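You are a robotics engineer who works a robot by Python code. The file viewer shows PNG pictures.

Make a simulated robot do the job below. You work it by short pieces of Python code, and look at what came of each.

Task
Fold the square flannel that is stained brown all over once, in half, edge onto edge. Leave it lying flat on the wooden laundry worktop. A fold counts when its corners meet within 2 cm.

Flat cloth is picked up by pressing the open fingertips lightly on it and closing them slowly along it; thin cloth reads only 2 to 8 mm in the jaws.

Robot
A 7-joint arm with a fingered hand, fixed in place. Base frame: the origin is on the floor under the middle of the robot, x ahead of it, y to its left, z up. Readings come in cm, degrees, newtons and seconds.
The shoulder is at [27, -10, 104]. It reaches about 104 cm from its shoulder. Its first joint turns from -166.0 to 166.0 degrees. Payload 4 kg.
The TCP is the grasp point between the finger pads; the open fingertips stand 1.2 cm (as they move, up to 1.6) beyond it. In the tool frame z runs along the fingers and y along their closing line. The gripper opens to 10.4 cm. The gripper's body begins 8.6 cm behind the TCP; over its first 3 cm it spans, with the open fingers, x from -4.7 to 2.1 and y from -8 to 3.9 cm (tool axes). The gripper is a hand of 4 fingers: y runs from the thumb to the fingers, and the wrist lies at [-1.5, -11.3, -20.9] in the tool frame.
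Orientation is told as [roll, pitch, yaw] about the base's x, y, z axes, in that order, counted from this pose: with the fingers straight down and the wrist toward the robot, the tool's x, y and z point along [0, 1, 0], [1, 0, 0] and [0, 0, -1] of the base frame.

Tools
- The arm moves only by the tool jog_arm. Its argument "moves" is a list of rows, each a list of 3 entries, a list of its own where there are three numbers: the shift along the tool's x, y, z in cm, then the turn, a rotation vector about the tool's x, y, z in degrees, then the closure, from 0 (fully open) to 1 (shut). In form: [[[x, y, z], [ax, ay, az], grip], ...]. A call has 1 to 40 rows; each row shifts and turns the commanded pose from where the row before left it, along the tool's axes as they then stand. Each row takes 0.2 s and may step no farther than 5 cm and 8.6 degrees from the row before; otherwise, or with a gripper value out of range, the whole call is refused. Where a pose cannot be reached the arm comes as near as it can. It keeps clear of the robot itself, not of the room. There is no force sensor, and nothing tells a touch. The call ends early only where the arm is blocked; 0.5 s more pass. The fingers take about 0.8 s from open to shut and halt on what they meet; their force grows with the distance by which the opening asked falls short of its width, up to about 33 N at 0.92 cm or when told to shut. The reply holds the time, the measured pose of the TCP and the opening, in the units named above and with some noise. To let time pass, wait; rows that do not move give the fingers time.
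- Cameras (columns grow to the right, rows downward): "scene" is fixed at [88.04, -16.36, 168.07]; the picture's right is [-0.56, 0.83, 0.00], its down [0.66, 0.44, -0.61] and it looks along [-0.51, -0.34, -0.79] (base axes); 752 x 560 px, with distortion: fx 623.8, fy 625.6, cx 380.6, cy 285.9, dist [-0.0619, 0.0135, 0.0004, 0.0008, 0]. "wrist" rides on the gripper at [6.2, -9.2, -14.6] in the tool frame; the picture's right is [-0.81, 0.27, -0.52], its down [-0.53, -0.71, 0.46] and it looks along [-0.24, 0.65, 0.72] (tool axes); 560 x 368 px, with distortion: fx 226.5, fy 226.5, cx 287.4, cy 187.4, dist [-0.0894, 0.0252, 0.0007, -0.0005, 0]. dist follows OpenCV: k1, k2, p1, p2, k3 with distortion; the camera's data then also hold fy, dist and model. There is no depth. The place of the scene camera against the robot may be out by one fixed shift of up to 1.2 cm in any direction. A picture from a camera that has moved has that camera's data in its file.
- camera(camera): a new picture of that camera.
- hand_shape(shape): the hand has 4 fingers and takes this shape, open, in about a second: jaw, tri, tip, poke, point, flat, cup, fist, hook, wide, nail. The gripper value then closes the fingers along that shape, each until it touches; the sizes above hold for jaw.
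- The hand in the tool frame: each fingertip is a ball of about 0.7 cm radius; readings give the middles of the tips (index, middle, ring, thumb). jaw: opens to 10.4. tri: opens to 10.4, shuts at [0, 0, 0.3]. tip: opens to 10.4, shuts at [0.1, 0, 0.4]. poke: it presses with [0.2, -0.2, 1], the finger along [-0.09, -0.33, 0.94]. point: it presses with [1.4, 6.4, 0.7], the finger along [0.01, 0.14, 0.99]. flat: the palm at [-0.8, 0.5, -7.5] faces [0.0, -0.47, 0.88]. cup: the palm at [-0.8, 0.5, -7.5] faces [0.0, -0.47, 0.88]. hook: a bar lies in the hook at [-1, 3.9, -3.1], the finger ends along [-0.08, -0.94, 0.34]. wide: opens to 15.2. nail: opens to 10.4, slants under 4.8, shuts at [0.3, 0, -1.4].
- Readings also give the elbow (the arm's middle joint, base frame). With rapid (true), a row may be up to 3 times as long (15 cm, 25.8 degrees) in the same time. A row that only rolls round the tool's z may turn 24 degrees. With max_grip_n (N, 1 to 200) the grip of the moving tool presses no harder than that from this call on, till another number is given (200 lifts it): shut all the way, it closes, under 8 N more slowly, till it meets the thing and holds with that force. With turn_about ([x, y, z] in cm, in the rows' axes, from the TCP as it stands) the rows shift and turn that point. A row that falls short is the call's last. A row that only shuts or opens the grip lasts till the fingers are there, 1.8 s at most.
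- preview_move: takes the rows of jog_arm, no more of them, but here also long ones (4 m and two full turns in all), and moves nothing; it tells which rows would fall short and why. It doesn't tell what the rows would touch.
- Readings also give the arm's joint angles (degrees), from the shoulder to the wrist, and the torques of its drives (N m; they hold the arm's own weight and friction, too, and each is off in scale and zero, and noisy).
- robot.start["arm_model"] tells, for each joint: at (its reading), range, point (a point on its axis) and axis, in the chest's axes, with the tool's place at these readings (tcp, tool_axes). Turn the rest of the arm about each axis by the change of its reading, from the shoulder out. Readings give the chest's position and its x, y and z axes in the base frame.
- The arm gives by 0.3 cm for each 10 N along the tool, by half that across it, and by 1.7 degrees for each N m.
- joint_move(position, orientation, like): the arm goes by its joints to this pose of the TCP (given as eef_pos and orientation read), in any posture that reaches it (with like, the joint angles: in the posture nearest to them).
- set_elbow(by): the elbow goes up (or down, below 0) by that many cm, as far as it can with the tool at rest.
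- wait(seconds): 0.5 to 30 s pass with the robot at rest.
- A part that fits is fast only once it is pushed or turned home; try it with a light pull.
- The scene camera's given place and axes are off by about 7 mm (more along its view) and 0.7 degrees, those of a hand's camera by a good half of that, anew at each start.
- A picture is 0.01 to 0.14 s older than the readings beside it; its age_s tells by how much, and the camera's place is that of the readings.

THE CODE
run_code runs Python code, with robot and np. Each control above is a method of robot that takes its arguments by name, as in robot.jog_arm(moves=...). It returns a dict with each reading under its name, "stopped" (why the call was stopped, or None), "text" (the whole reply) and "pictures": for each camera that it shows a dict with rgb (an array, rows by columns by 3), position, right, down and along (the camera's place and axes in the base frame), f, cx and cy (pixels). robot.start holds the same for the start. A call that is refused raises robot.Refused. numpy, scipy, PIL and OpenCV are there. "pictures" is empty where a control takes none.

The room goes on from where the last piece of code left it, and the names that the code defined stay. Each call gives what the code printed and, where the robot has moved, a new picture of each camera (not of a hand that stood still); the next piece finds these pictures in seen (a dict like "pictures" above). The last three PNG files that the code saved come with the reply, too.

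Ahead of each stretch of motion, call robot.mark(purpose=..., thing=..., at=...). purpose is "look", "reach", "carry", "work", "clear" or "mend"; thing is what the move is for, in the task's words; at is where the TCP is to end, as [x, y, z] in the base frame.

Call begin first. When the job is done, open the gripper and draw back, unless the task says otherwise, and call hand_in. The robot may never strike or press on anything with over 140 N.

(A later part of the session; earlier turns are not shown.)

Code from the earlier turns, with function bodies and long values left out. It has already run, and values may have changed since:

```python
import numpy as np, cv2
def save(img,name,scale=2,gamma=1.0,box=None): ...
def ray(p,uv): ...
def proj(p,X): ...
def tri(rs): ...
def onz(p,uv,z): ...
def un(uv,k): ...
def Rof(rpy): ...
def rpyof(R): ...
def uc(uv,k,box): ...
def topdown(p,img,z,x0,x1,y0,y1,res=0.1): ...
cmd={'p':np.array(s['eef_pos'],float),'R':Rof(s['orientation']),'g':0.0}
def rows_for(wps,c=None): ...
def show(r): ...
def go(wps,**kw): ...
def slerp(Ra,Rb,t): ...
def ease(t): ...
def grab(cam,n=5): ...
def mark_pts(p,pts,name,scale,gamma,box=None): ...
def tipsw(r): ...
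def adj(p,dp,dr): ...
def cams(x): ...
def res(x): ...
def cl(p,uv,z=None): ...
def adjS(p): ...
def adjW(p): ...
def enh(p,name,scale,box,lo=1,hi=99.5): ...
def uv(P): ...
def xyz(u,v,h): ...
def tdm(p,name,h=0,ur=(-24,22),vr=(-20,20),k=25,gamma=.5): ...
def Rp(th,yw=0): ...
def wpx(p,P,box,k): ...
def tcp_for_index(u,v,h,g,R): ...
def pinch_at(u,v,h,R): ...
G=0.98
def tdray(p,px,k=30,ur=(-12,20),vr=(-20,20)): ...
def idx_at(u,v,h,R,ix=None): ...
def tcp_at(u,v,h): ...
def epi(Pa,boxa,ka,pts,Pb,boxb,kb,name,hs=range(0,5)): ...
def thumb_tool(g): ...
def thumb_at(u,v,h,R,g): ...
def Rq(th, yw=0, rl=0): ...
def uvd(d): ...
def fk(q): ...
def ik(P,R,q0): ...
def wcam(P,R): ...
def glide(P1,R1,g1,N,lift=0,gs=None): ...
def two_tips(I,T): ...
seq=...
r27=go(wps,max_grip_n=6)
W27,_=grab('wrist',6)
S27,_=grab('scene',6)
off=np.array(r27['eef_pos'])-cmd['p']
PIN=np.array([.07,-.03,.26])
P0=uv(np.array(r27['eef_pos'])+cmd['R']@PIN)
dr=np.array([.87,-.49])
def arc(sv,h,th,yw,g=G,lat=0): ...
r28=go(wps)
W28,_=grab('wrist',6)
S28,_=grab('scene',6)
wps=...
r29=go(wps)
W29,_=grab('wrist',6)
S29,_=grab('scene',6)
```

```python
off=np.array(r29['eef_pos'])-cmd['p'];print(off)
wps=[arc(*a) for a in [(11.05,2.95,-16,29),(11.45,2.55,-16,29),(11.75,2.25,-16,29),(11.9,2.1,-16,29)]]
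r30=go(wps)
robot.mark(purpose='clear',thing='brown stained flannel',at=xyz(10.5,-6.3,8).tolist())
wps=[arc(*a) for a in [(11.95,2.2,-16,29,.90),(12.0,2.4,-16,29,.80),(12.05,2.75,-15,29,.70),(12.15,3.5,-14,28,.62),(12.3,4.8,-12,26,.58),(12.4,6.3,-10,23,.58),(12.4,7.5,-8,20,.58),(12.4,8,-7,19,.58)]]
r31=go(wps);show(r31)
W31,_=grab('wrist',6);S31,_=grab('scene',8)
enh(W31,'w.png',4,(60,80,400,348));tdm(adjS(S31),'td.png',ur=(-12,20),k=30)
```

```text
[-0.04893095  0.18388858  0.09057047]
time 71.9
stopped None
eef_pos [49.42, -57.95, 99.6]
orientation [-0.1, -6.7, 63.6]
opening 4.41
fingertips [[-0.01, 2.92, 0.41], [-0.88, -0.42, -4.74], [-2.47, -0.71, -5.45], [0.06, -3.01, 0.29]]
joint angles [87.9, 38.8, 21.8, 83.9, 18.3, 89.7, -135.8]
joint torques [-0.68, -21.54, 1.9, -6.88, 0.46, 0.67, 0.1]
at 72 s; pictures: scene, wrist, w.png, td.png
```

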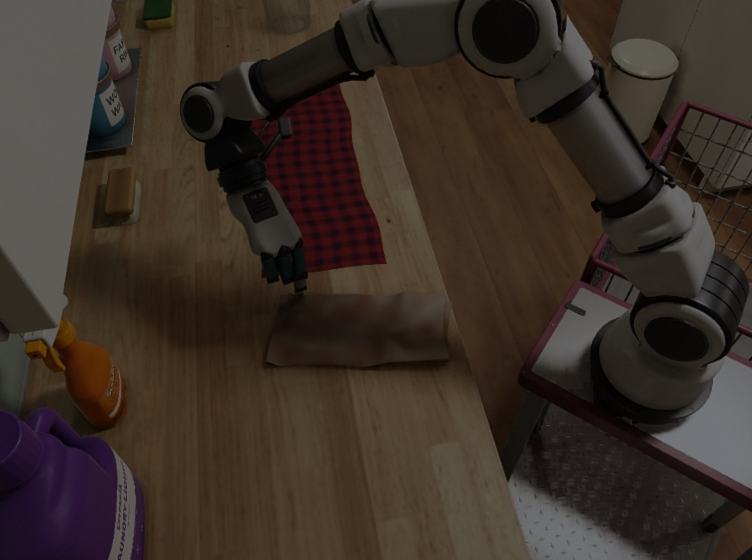

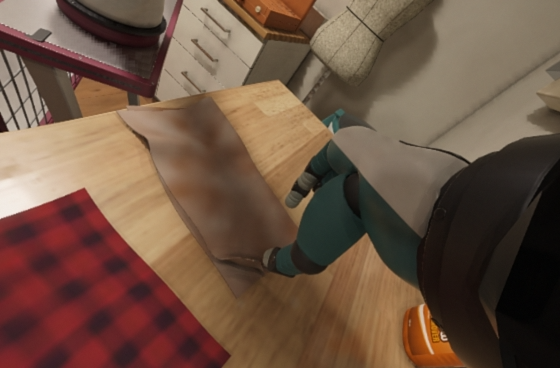

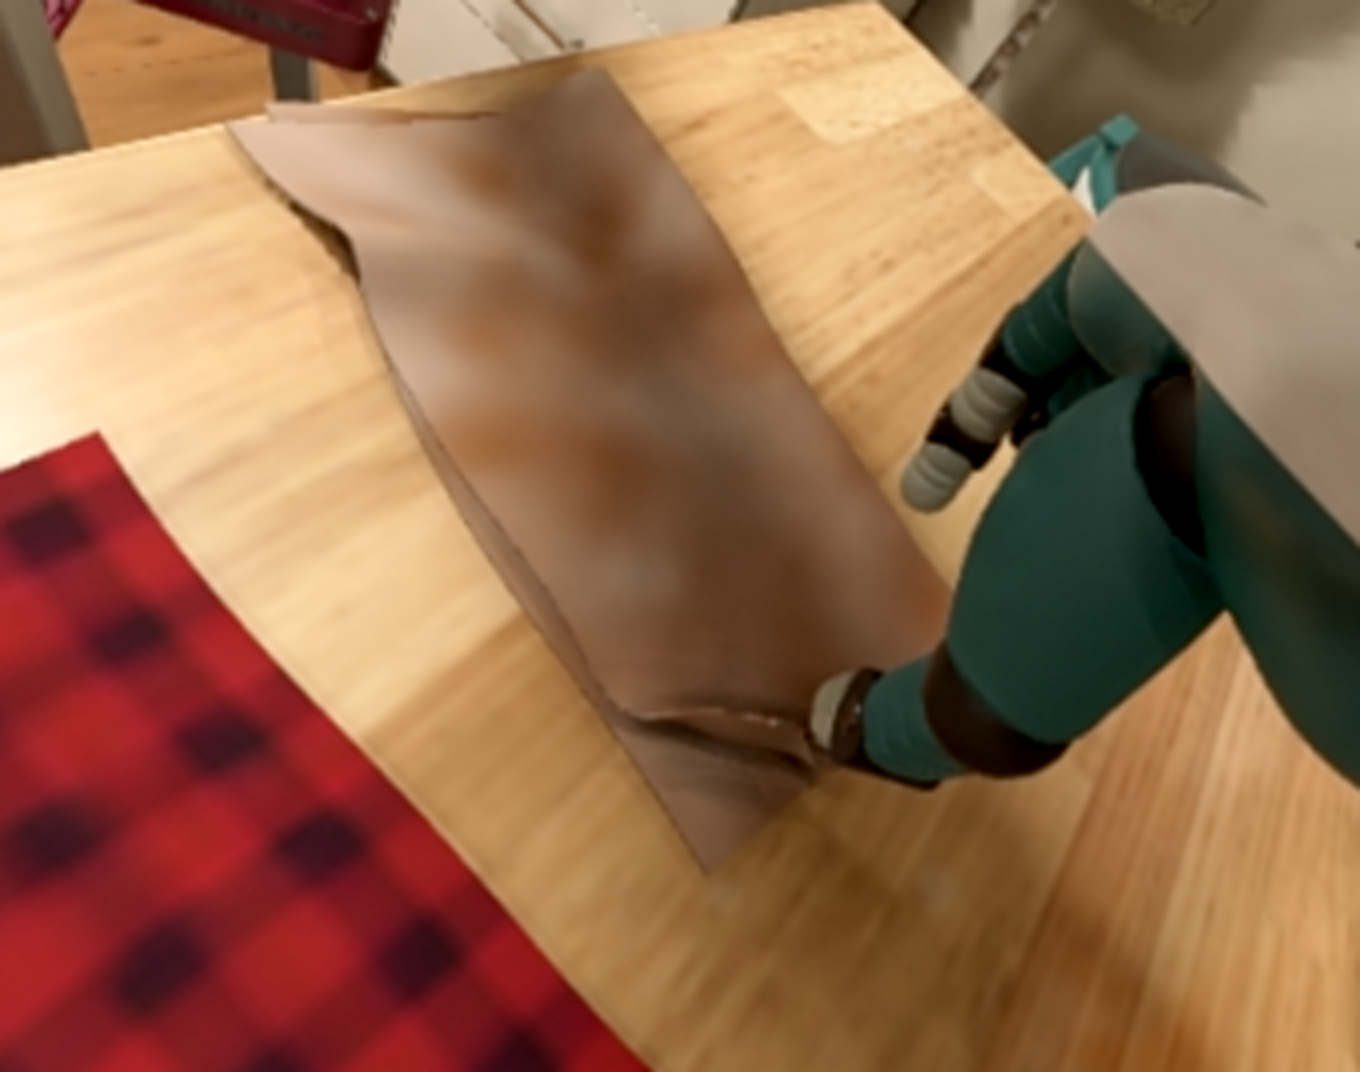

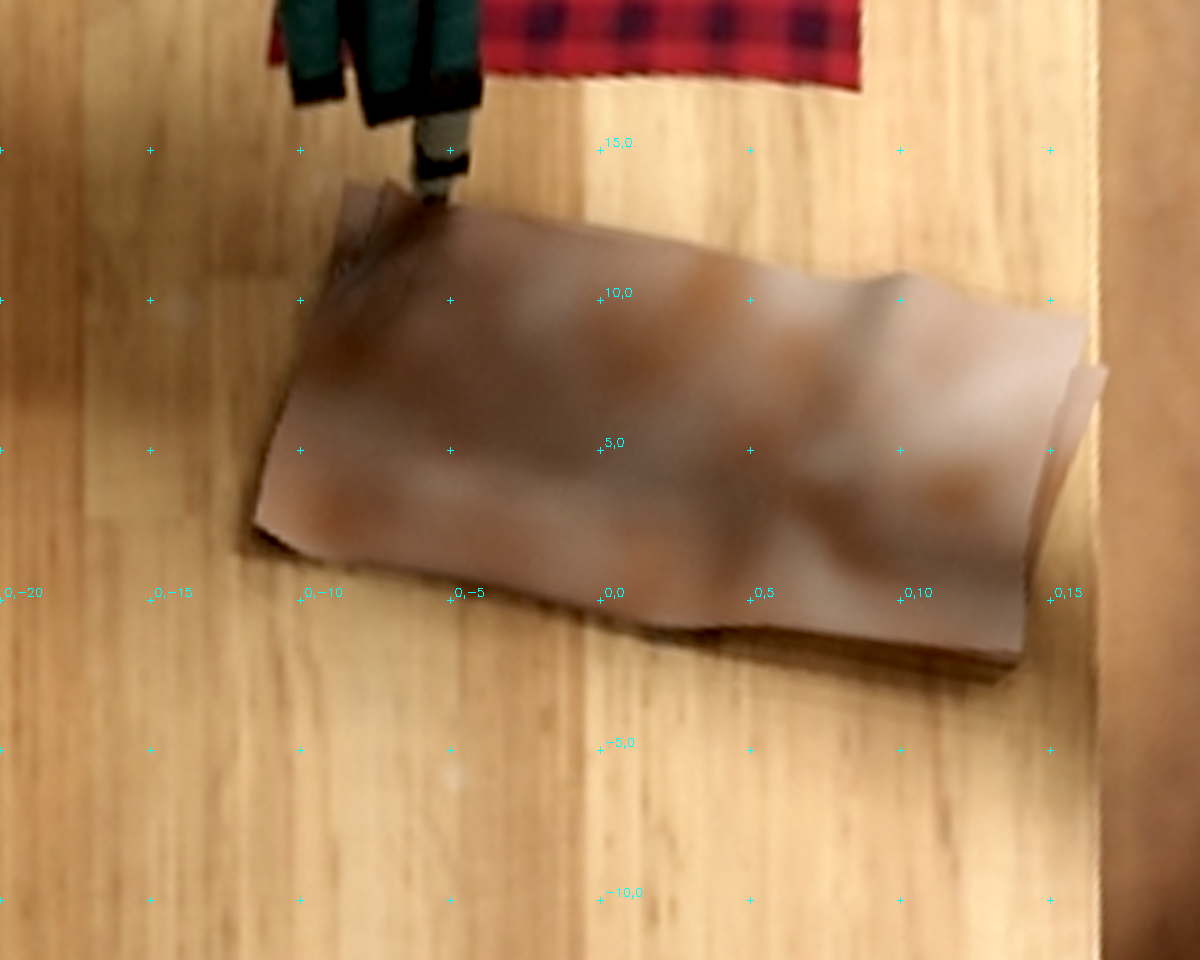

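```python
r=robot.wait(seconds=1.5);print(r['time'])
W32,_=grab('wrist',8);S32,_=grab('scene',10)
enh(W32,'w.png',10,(190,220,300,320));enh(S32,'s.png',7,(255,275,460,385));tdm(adjS(S32),'td.png',ur=(-12,20),k=30)
```

```text
73.4
at 73 s; pictures: scene, wrist, w.png, s.png, td.png
```

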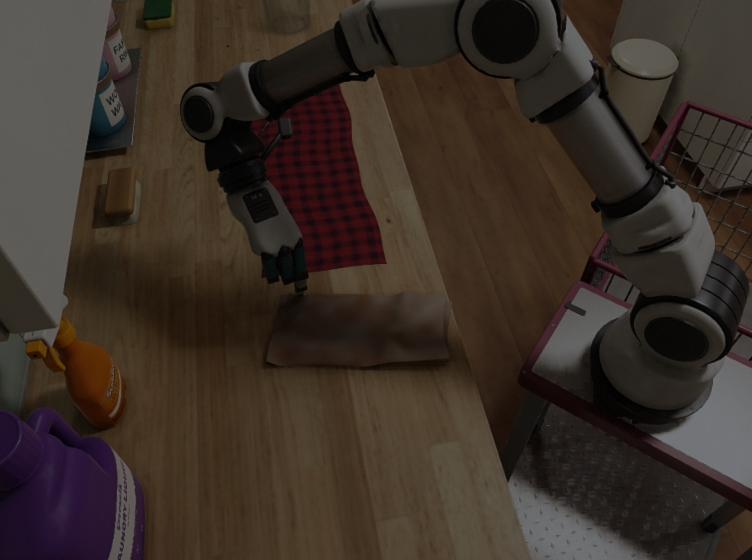

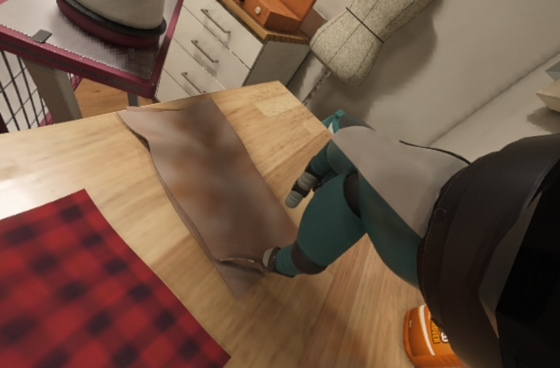

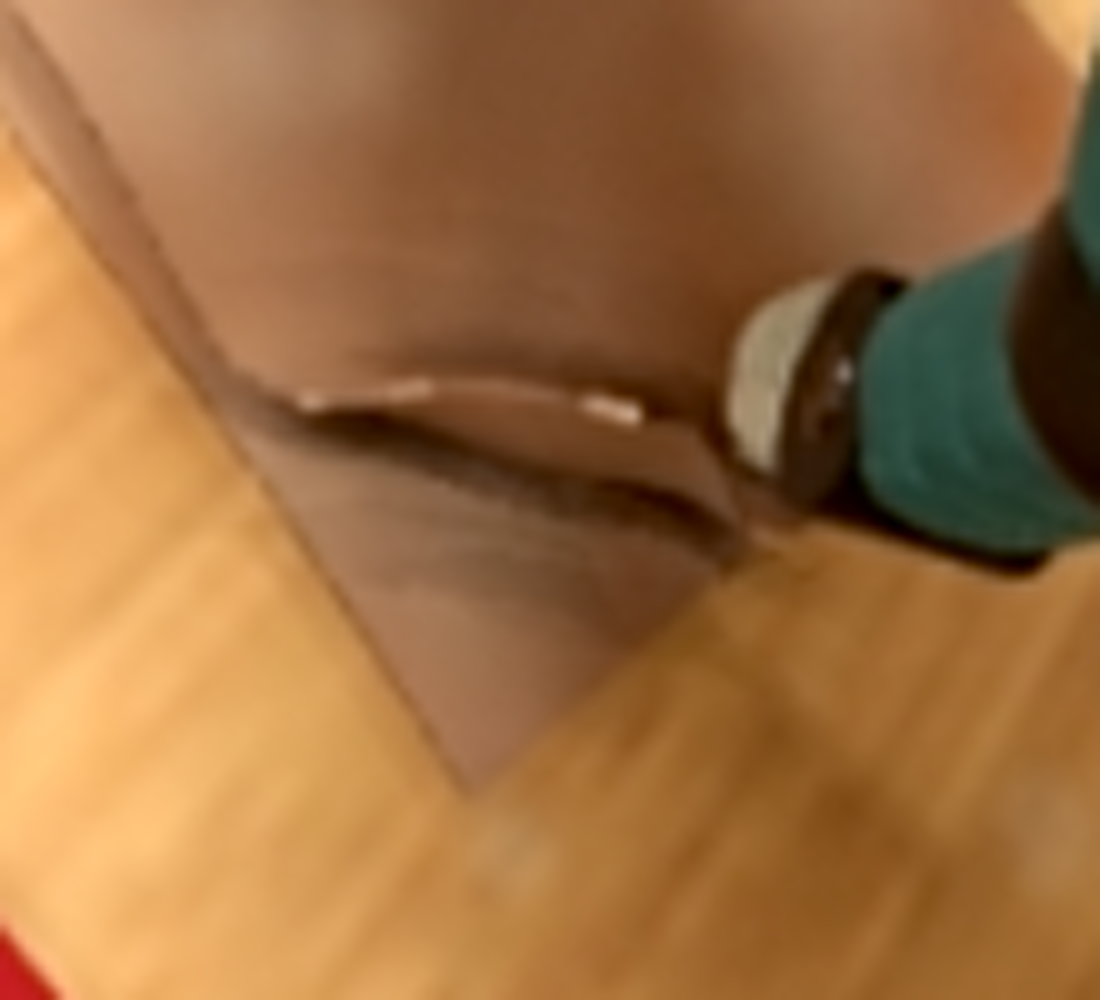

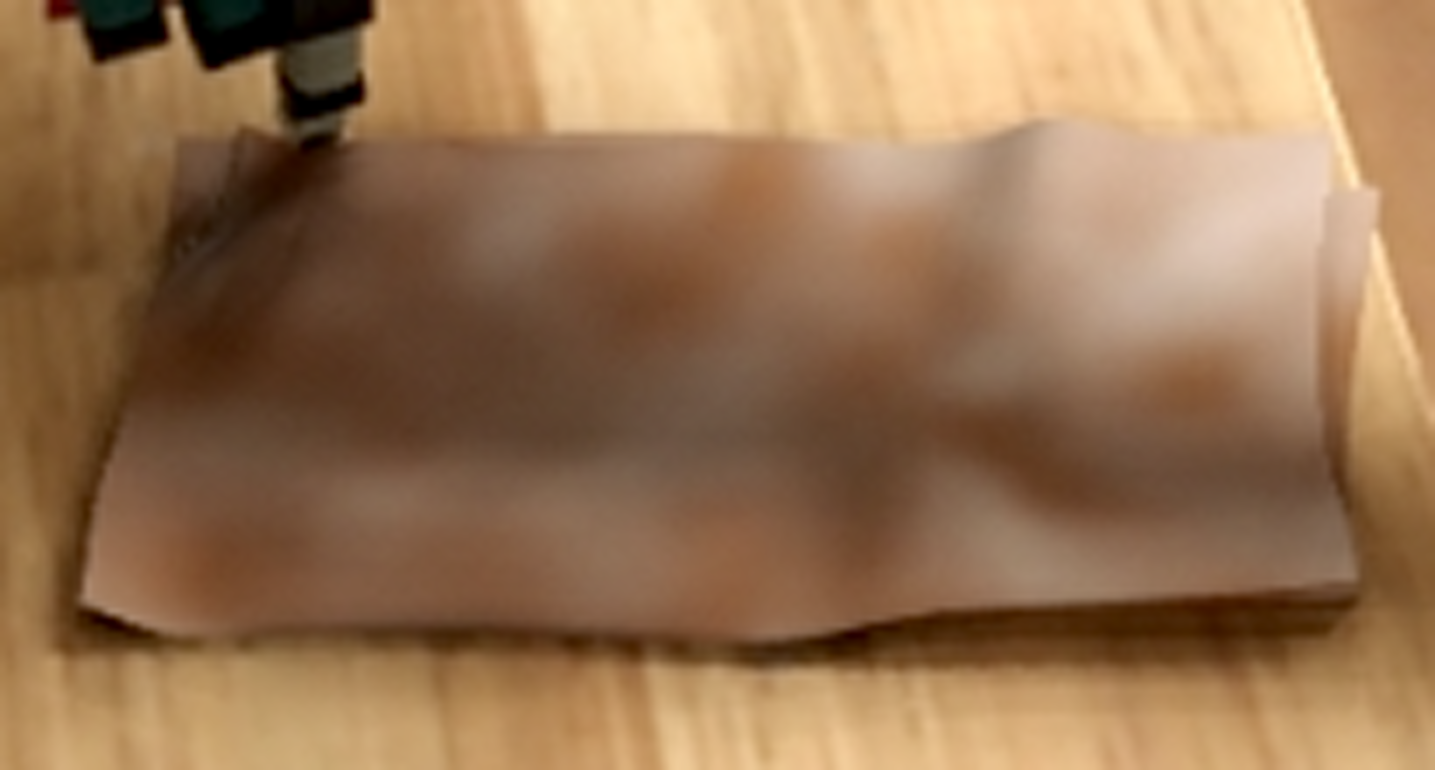

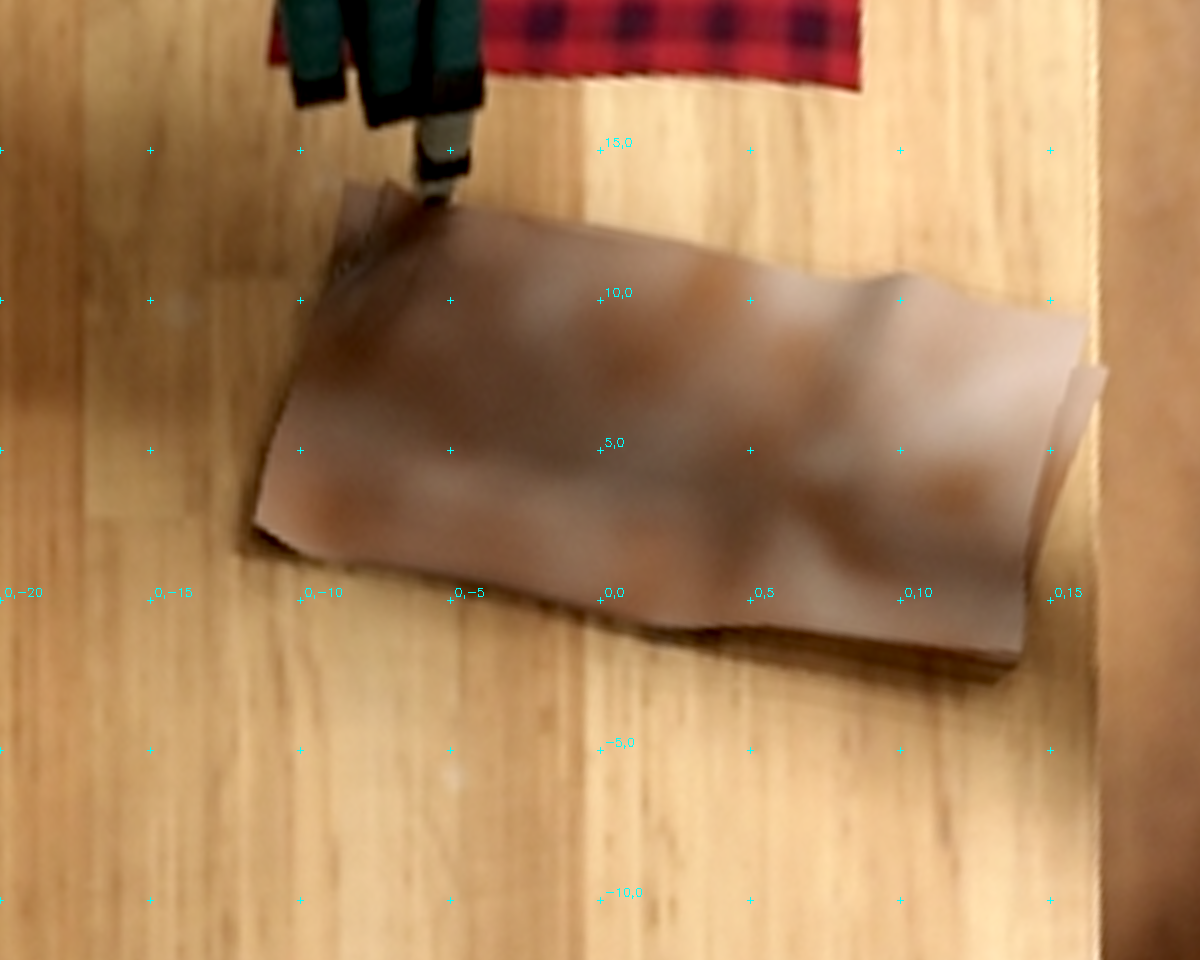

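```python
Sa,Wa=adjS(S32),adjW(W32);bs=(255,275)
epi(Sa,bs,7,[(243,128),(180,142),(205,225),(170,265),(290,138)],Wa,(190,220,300,320),10,'epi.png')
for n,a,w in [('C',(1331,135),(226,125)),('B',(1379,190),(266,105)),('foldR',(1357,583),(597,66)),('A',(180,142),(708,877)),('ridge',(1062,118),(345,235))]:
    X,e=tri([ray(Sa,uc(a,7,bs)),ray(Wa,uc(w,4,(60,80)))]);print(n,uv(X).round(2),np.round(e,2))
print(uv(tipsw(r31)).round(2))
```

```text
0 (243, 128) [[14.0, -7.1], [13.2, -7.0], [12.4, -7.0], [11.7, -7.0], [10.9, -6.9]]
1 (180, 142) [[13.9, -8.5], [13.1, -8.4], [12.3, -8.4], [11.5, -8.3], [10.8, -8.2]]
2 (205, 225) [[11.5, -8.1], [10.8, -8.1], [10.0, -8.0], [9.3, -8.0], [8.6, -7.9]]
3 (170, 265) [[10.6, -9.0], [9.9, -8.9], [9.2, -8.9], [8.4, -8.8], [7.7, -8.7]]
4 (290, 138) [[13.5, -6.1], [12.7, -6.1], [12.0, -6.0], [11.2, -6.0], [10.4, -6.0]]
C [ 9.12 16.17  0.18] [0.08 0.08]
B [ 7.55 16.81  0.05] [0.13 0.13]
foldR [-2.88 13.62  2.04] [0.12 0.12]
A [13.75 -8.42  0.12] [0.04 0.04]
ridge [ 9.65 10.27  1.63] [0.03 0.03]
[[ 7.56 -5.41  8.28]
 [10.99 -7.49 13.  ]
 [10.83 -9.12 13.68]
 [13.17 -7.25  7.7 ]]
at 73 s; pictures: epi.png
```

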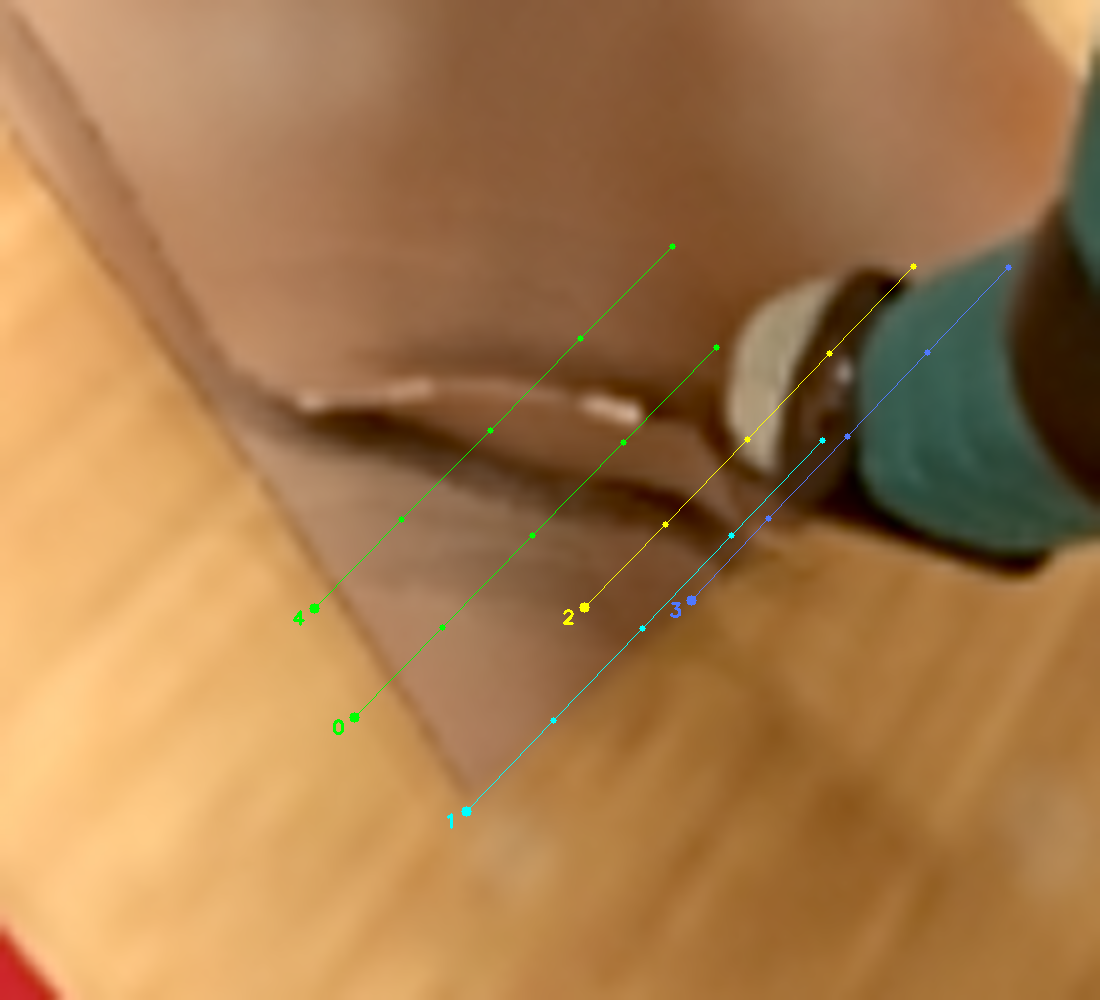

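```python
off=np.array([-.06,.19,.2])
IDX=np.array([0,2.92,.41]);g=.58
base=np.array([11.0,-6.65]);dn=np.array([.84,-.54])
def ip(sv,h,th,yw): 
    q=base+dn*sv;R=Rq(th,yw);return (idx_at(q[0],q[1],h,R),R,g)
robot.mark(purpose='work',thing='brown stained flannel: smooth the corner flat',at=(ip(2.0,.85,18,25)[0]+off).tolist())
wps=[ip(*a) for a in [(-3.4,7.9,-5,19),(-3.1,7.0,0,20),(-2.6,5.7,6,22),(-2.0,4.3,12,23),(-1.3,3.2,16,24),(-.6,2.75,18,25),(.3,2.7,18,25),(1.0,2.45,18,25),(1.55,1.95,18,25),(1.85,1.4,18,25),(1.95,1.0,18,25),(1.95,.8,18,25)]]
r33=go(wps);show(r33);print(uv(tipsw(r33)).round(2))
W33,_=grab('wrist',4)
enh(W33,'w0.png',7,(200,140,370,290))
wps=[ip(1.95,.8,18,25)]*4+[ip(*a) for a in [(1.95,1.2,18,25),(1.95,2.2,17,24),(1.9,3.8,14,21),(1.6,5.6,10,17),(1.2,7,7,13),(1.0,7.6,6,12)]]
r34=go(wps);show(r34)
W34,_=grab('wrist',6);S34,_=grab('scene',8)
enh(W34,'w.png',4,(60,60,400,328));tdm(adjS(S34),'td.png',ur=(-12,20),k=30)
```

```text
time 76.0
stopped None
eef_pos [47.79, -62.91, 93.32]
orientation [-0.2, 17.8, 69.5]
opening 4.41
fingertips [[-0.01, 2.92, 0.41], [-0.88, -0.42, -4.74], [-2.47, -0.71, -5.45], [0.06, -3.01, 0.29]]
joint angles [82.1, 37.0, 17.3, 90.2, 3.1, 68.0, -138.1]
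joint torques [-0.1, -22.67, 1.38, -6.76, 0.17, 0.26, 0.0]
[[ 12.58  -7.63   0.78]
 [ 13.68  -9.08   6.71]
 [ 13.07 -10.54   7.48]
 [ 17.71  -9.92   2.71]]
time 78.5
stopped None
eef_pos [47.22, -61.99, 99.47]
orientation [0.1, 6.1, 56.6]
opening 4.41
fingertips [[-0.01, 2.92, 0.41], [-0.88, -0.42, -4.74], [-2.47, -0.71, -5.45], [0.06, -3.01, 0.29]]
joint angles [86.5, 35.9, 18.1, 84.2, 14.0, 80.6, -131.3]
joint torques [-0.84, -21.95, 1.56, -7.55, 0.38, 0.53, 0.05]
at 78 s; pictures: scene, wrist, w0.png, w.png, td.png
```

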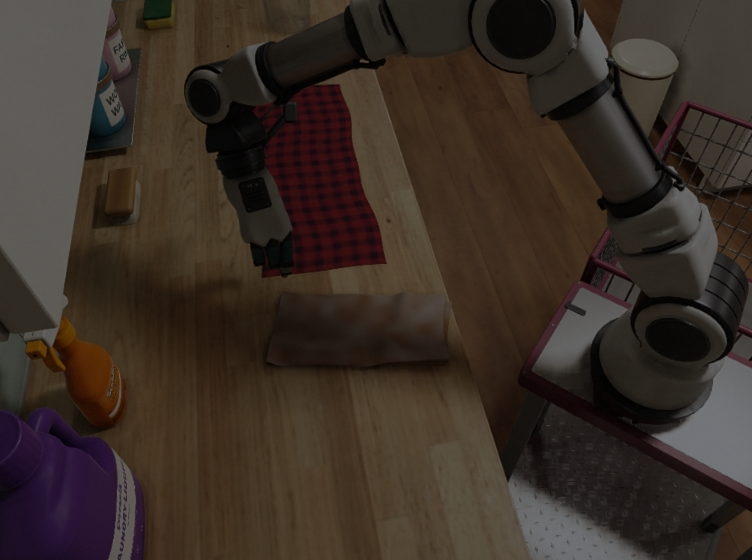

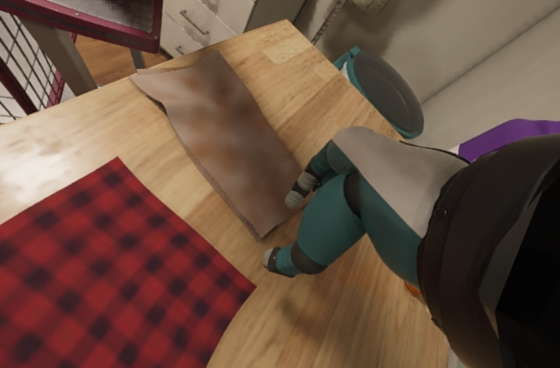

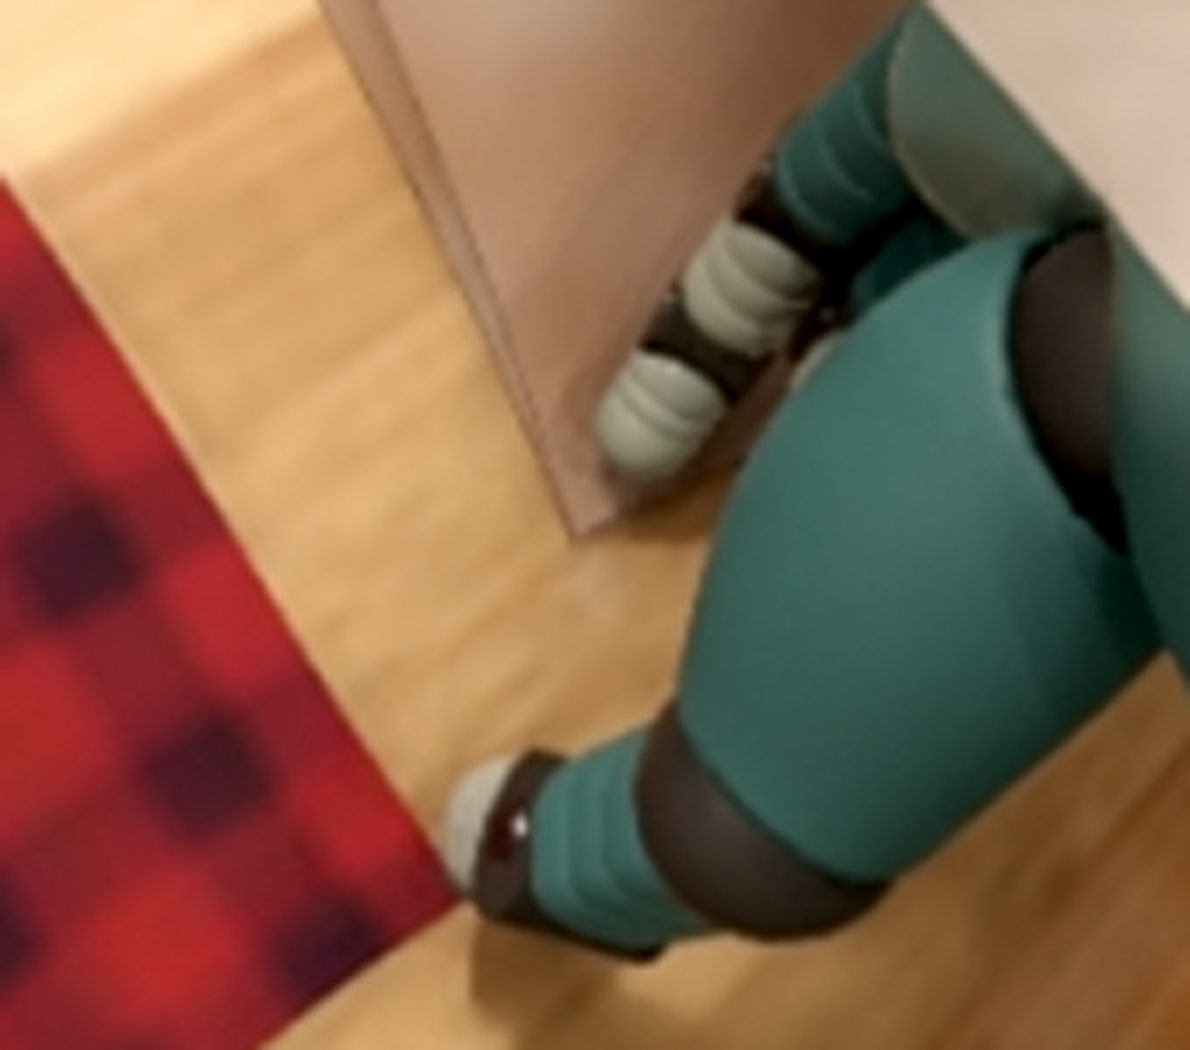

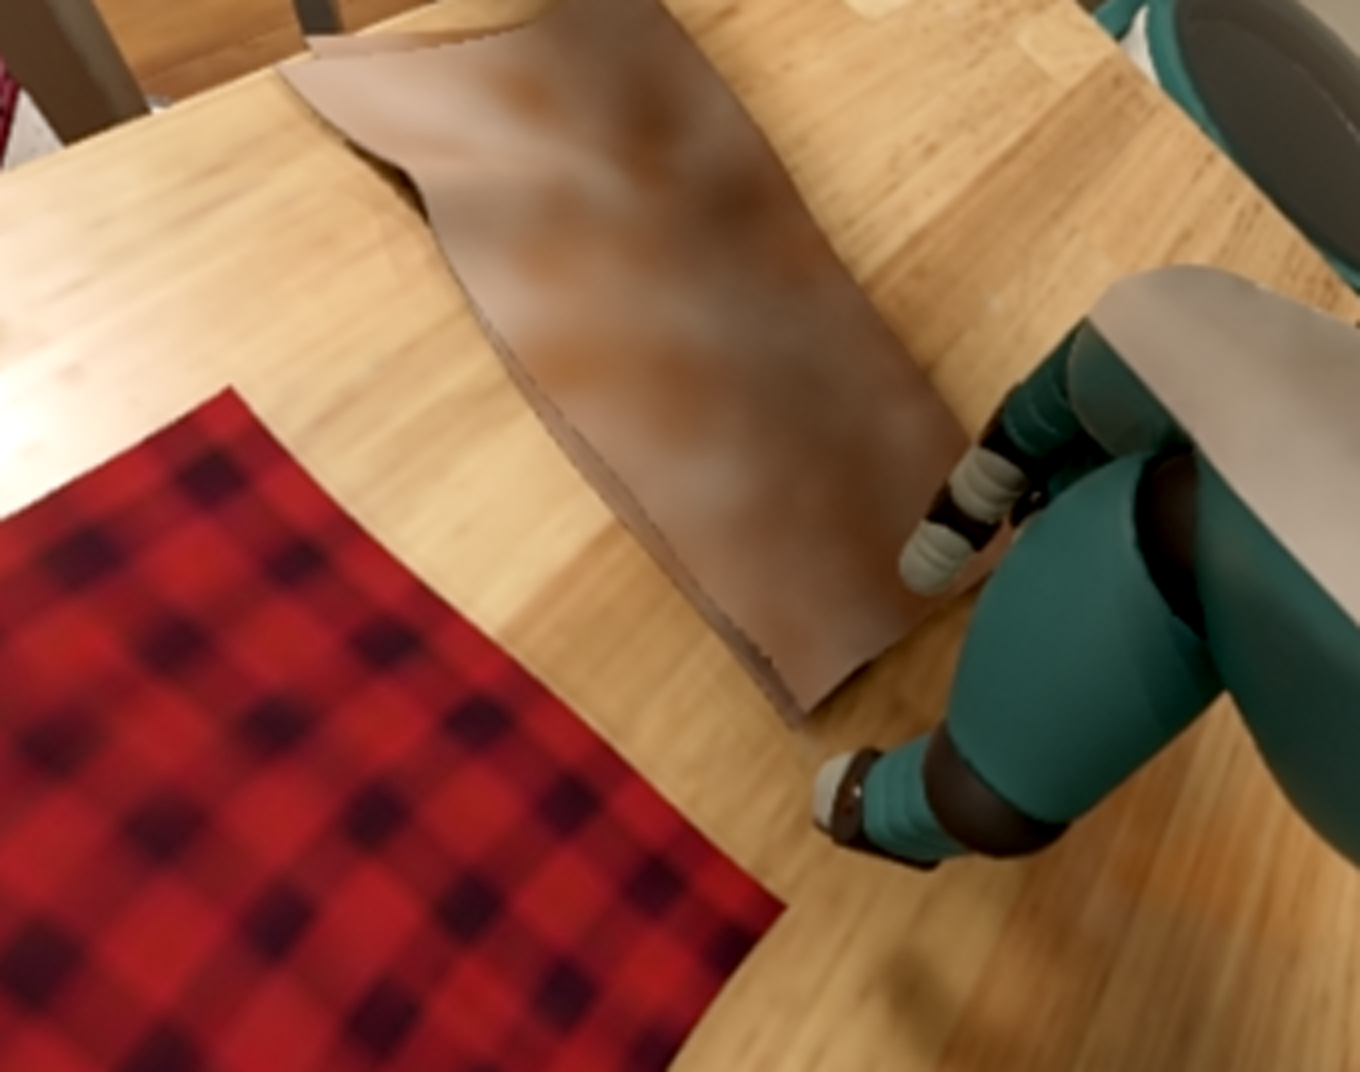

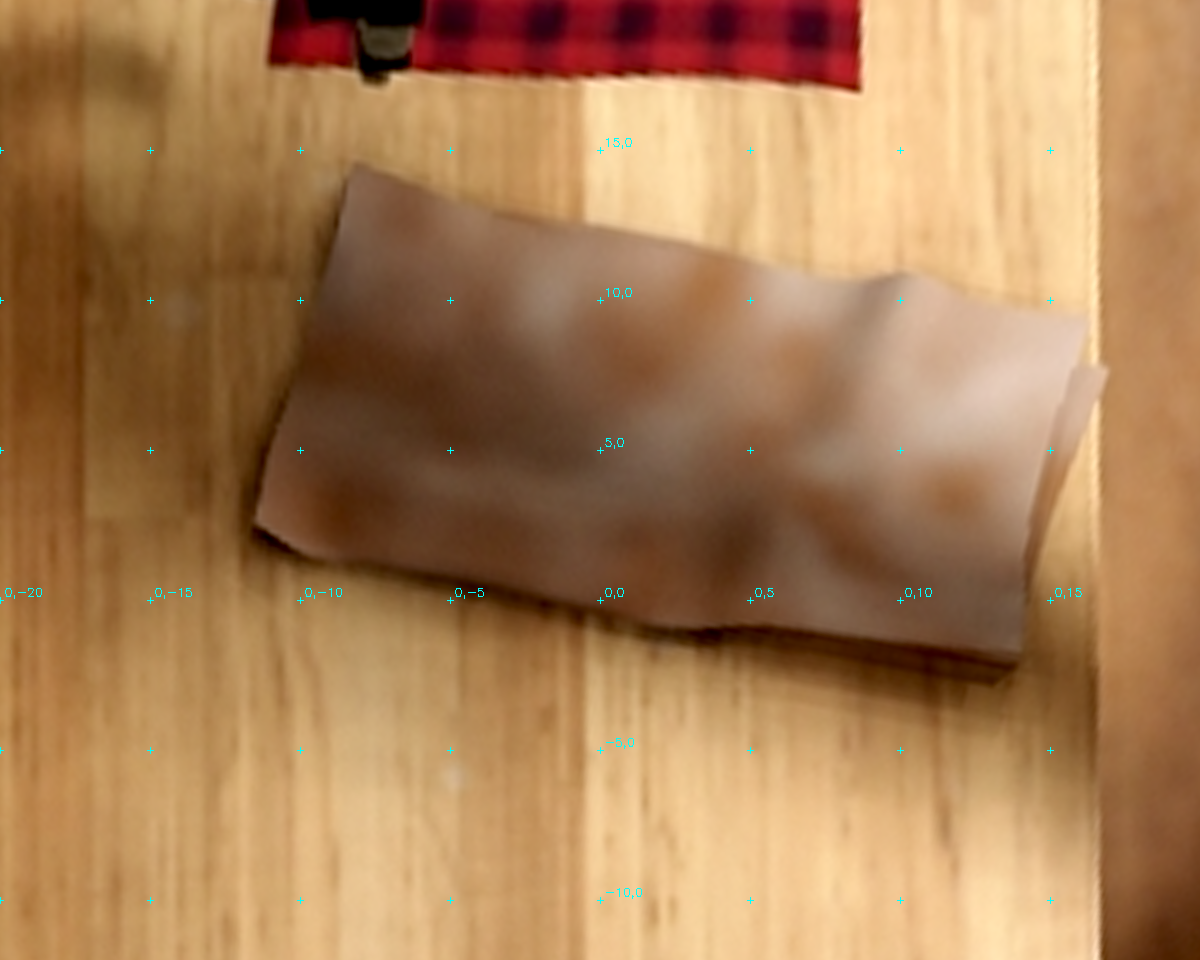

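```python
Sa,Wa=adjS(S34),adjW(W34)
X,e=tri([tdray(Sa,(356,163)),ray(Wa,uc((806,712),4,(60,60)))]);print('D',uv(X).round(2),e)
R1=Rq(18,8)
robot.mark(purpose='work',thing='brown stained flannel: press the fold flat',at=(idx_at(-3.8,11.8,.8,R1)+off).tolist())
wps=glide(idx_at(-2.3,12.25,4.3,R1),R1,g,14,lift=1.6)[:-1]
wps+=[(idx_at(u,v,h,R1),R1,g) for u,v,h in [(-2.3,12.25,3.7),(-2.32,12.24,3.1),(-2.4,12.22,2.72),(-2.7,12.14,2.45),(-3.1,12.04,2.1),(-3.45,11.95,1.68),(-3.7,11.89,1.25),(-3.8,11.86,.95),(-3.82,11.86,.8)]]
print(robot.preview_move(moves=rows_for(wps))['text'])
r35=go(wps);show(r35);print(uv(tipsw(r35)).round(2),np.array(r35['eef_pos'])-cmd['p'])
W35,_=grab('wrist',6);S35,_=grab('scene',8)
enh(W35,'w.png',3,(0,0,560,368));tdm(adjS(S35),'td.png',ur=(-12,20),k=30)
```

```text
D [13.51 -8.07  1.35] [np.float64(0.009765928834835617), np.float64(0.009765928834836268)]
every row is in reach
fingertips at the last pose, as now bent (base frame): [[46.6, -35.0, 92.0], [46.4, -36.8, 97.9], [47.6, -37.8, 98.7], [43.2, -39.5, 93.9]]
time 83.5
stopped None
eef_pos [44.9, -37.03, 93.25]
orientation [-0.2, 18.0, 52.6]
opening 4.41
fingertips [[-0.01, 2.92, 0.41], [-0.88, -0.42, -4.74], [-2.47, -0.71, -5.45], [0.06, -3.01, 0.29]]
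joint angles [81.6, 9.2, 20.6, 136.2, 20.4, 44.6, -129.6]
joint torques [-0.34, -10.46, -0.22, -5.26, 0.27, 0.23, 0.01]
[[-3.79 12.04  0.7 ]
 [-2.34 10.98  6.63]
 [-2.5   9.4   7.41]
 [ 1.77 11.34  2.65]] [-0.22123312  0.30580743  0.10201356]
at 84 s; pictures: scene, wrist, w.png, td.png
```

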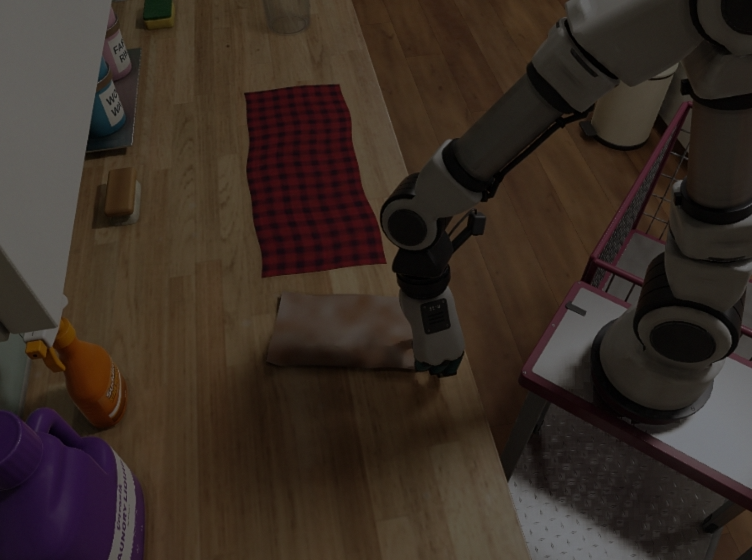

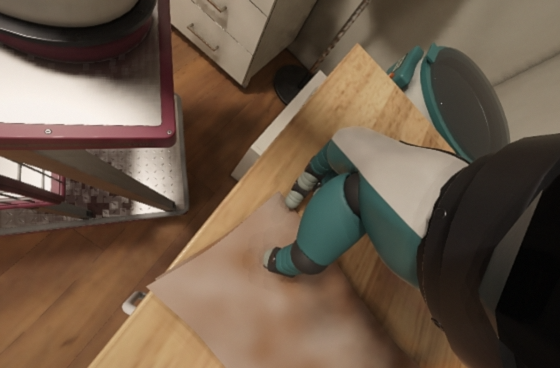

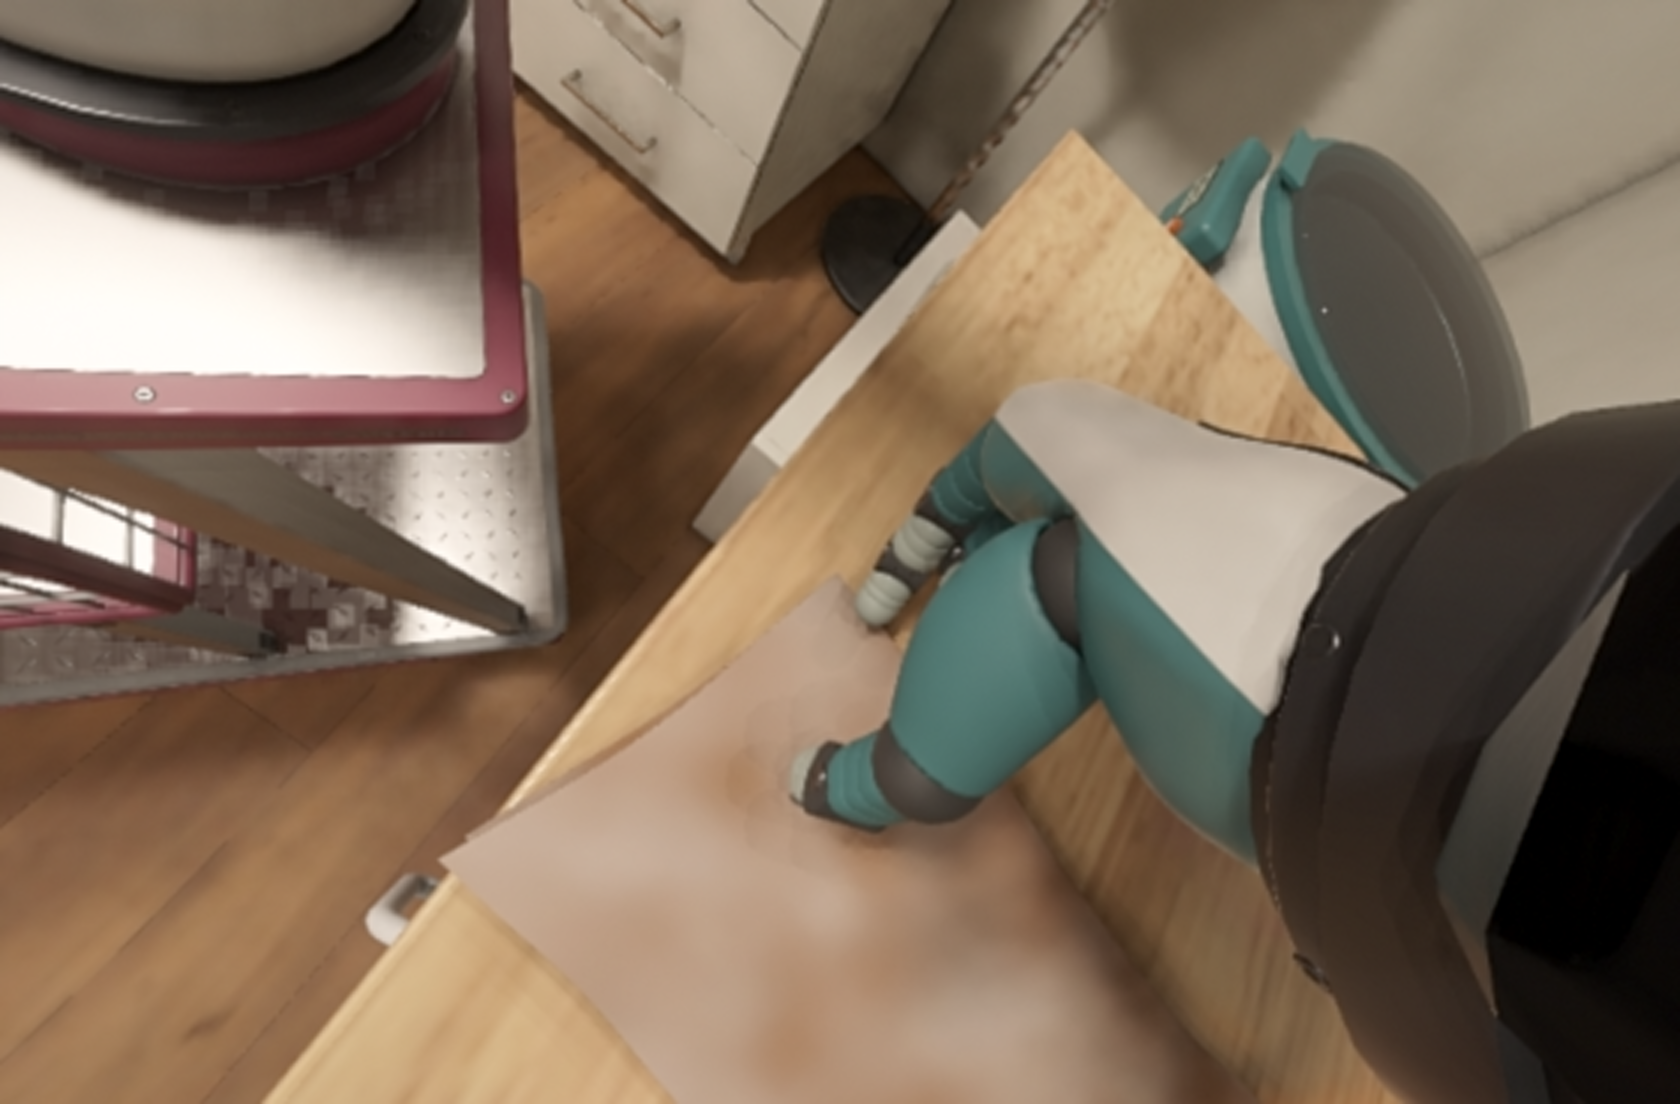

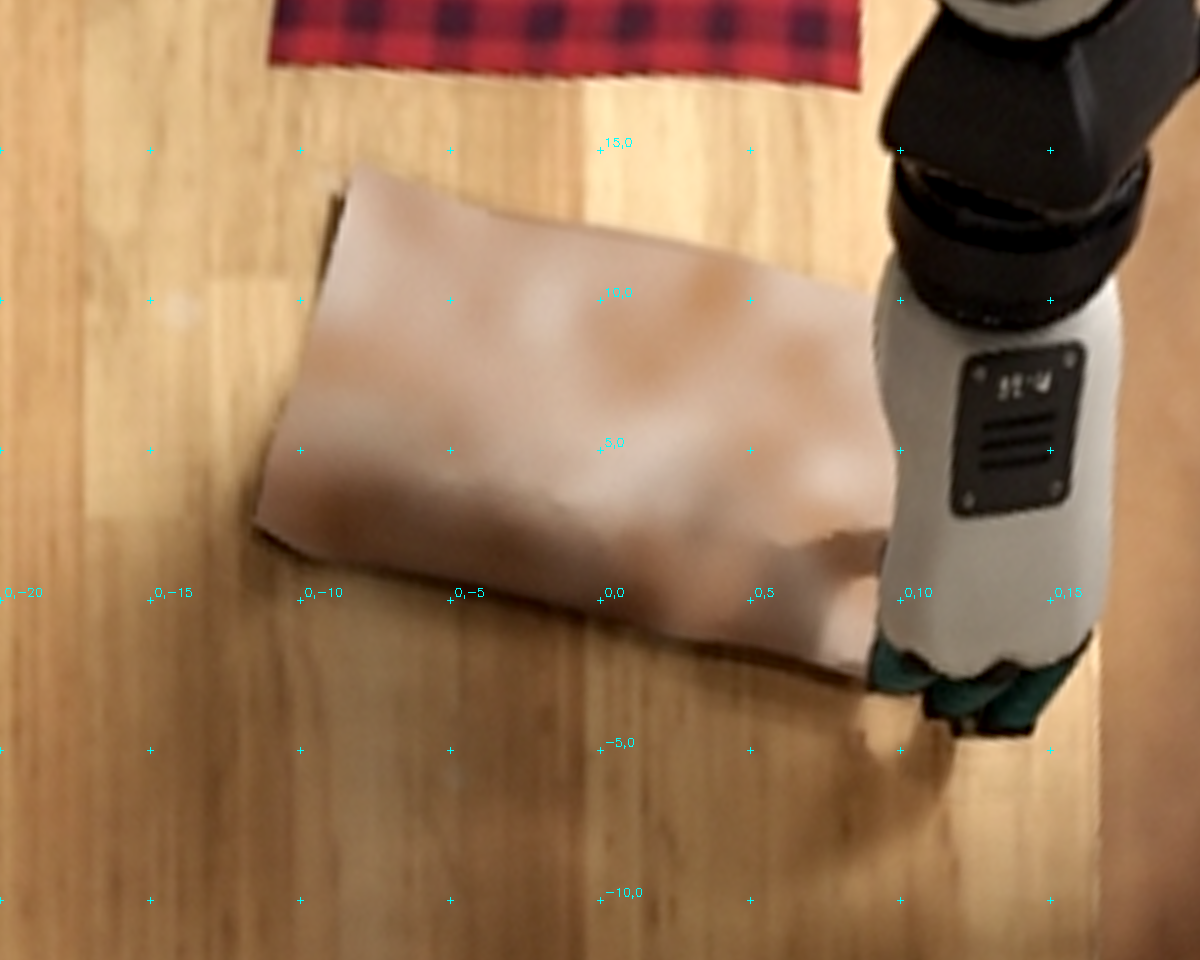

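```python
off=np.array([-.1,.22,.18])
robot.mark(purpose='carry',thing='brown stained flannel: slide it fully onto the worktop',at=(idx_at(6.7,-7,.58,R1)+off).tolist())
pp=[(-3.82,11.86,1.2),(-3.8,11.8,2.2),(-3.5,11.3,3.5),(-2.6,9.9,4.6),(-1.1,7.5,5.2),(.9,4.4,5.3),(2.9,1.2,5.0),(4.6,-1.7,4.3),(5.8,-3.6,3.3),(6.35,-4.4,2.2),(6.4,-4.5,1.3),(6.4,-4.5,.8),(6.4,-4.5,.58)]
r36=go([(idx_at(u,v,h,R1),R1,g) for u,v,h in pp]);show(r36);print(uv(tipsw(r36)).round(2),np.array(r36['eef_pos'])-cmd['p'])
W36,_=grab('wrist',6);S36,_=grab('scene',8)
enh(W36,'w.png',3,(0,0,560,368));tdm(adjS(S36),'td.png',ur=(-12,20),k=30)
```

```text
time 86.4
stopped None
eef_pos [49.3, -55.91, 93.14]
orientation [-0.2, 18.0, 52.6]
opening 4.42
fingertips [[-0.01, 2.92, 0.41], [-0.88, -0.42, -4.74], [-2.47, -0.71, -5.45], [0.06, -3.01, 0.29]]
joint angles [81.3, 29.6, 18.1, 104.1, 9.6, 56.6, -123.5]
joint torques [0.24, -19.43, 1.35, -5.95, 0.29, 0.23, 0.02]
[[ 6.37 -4.47  0.59]
 [ 7.83 -5.53  6.52]
 [ 7.66 -7.11  7.3 ]
 [11.93 -5.17  2.54]] [-0.11621467  0.27051264  0.19201356]
at 86 s; pictures: scene, wrist, w.png, td.png
```

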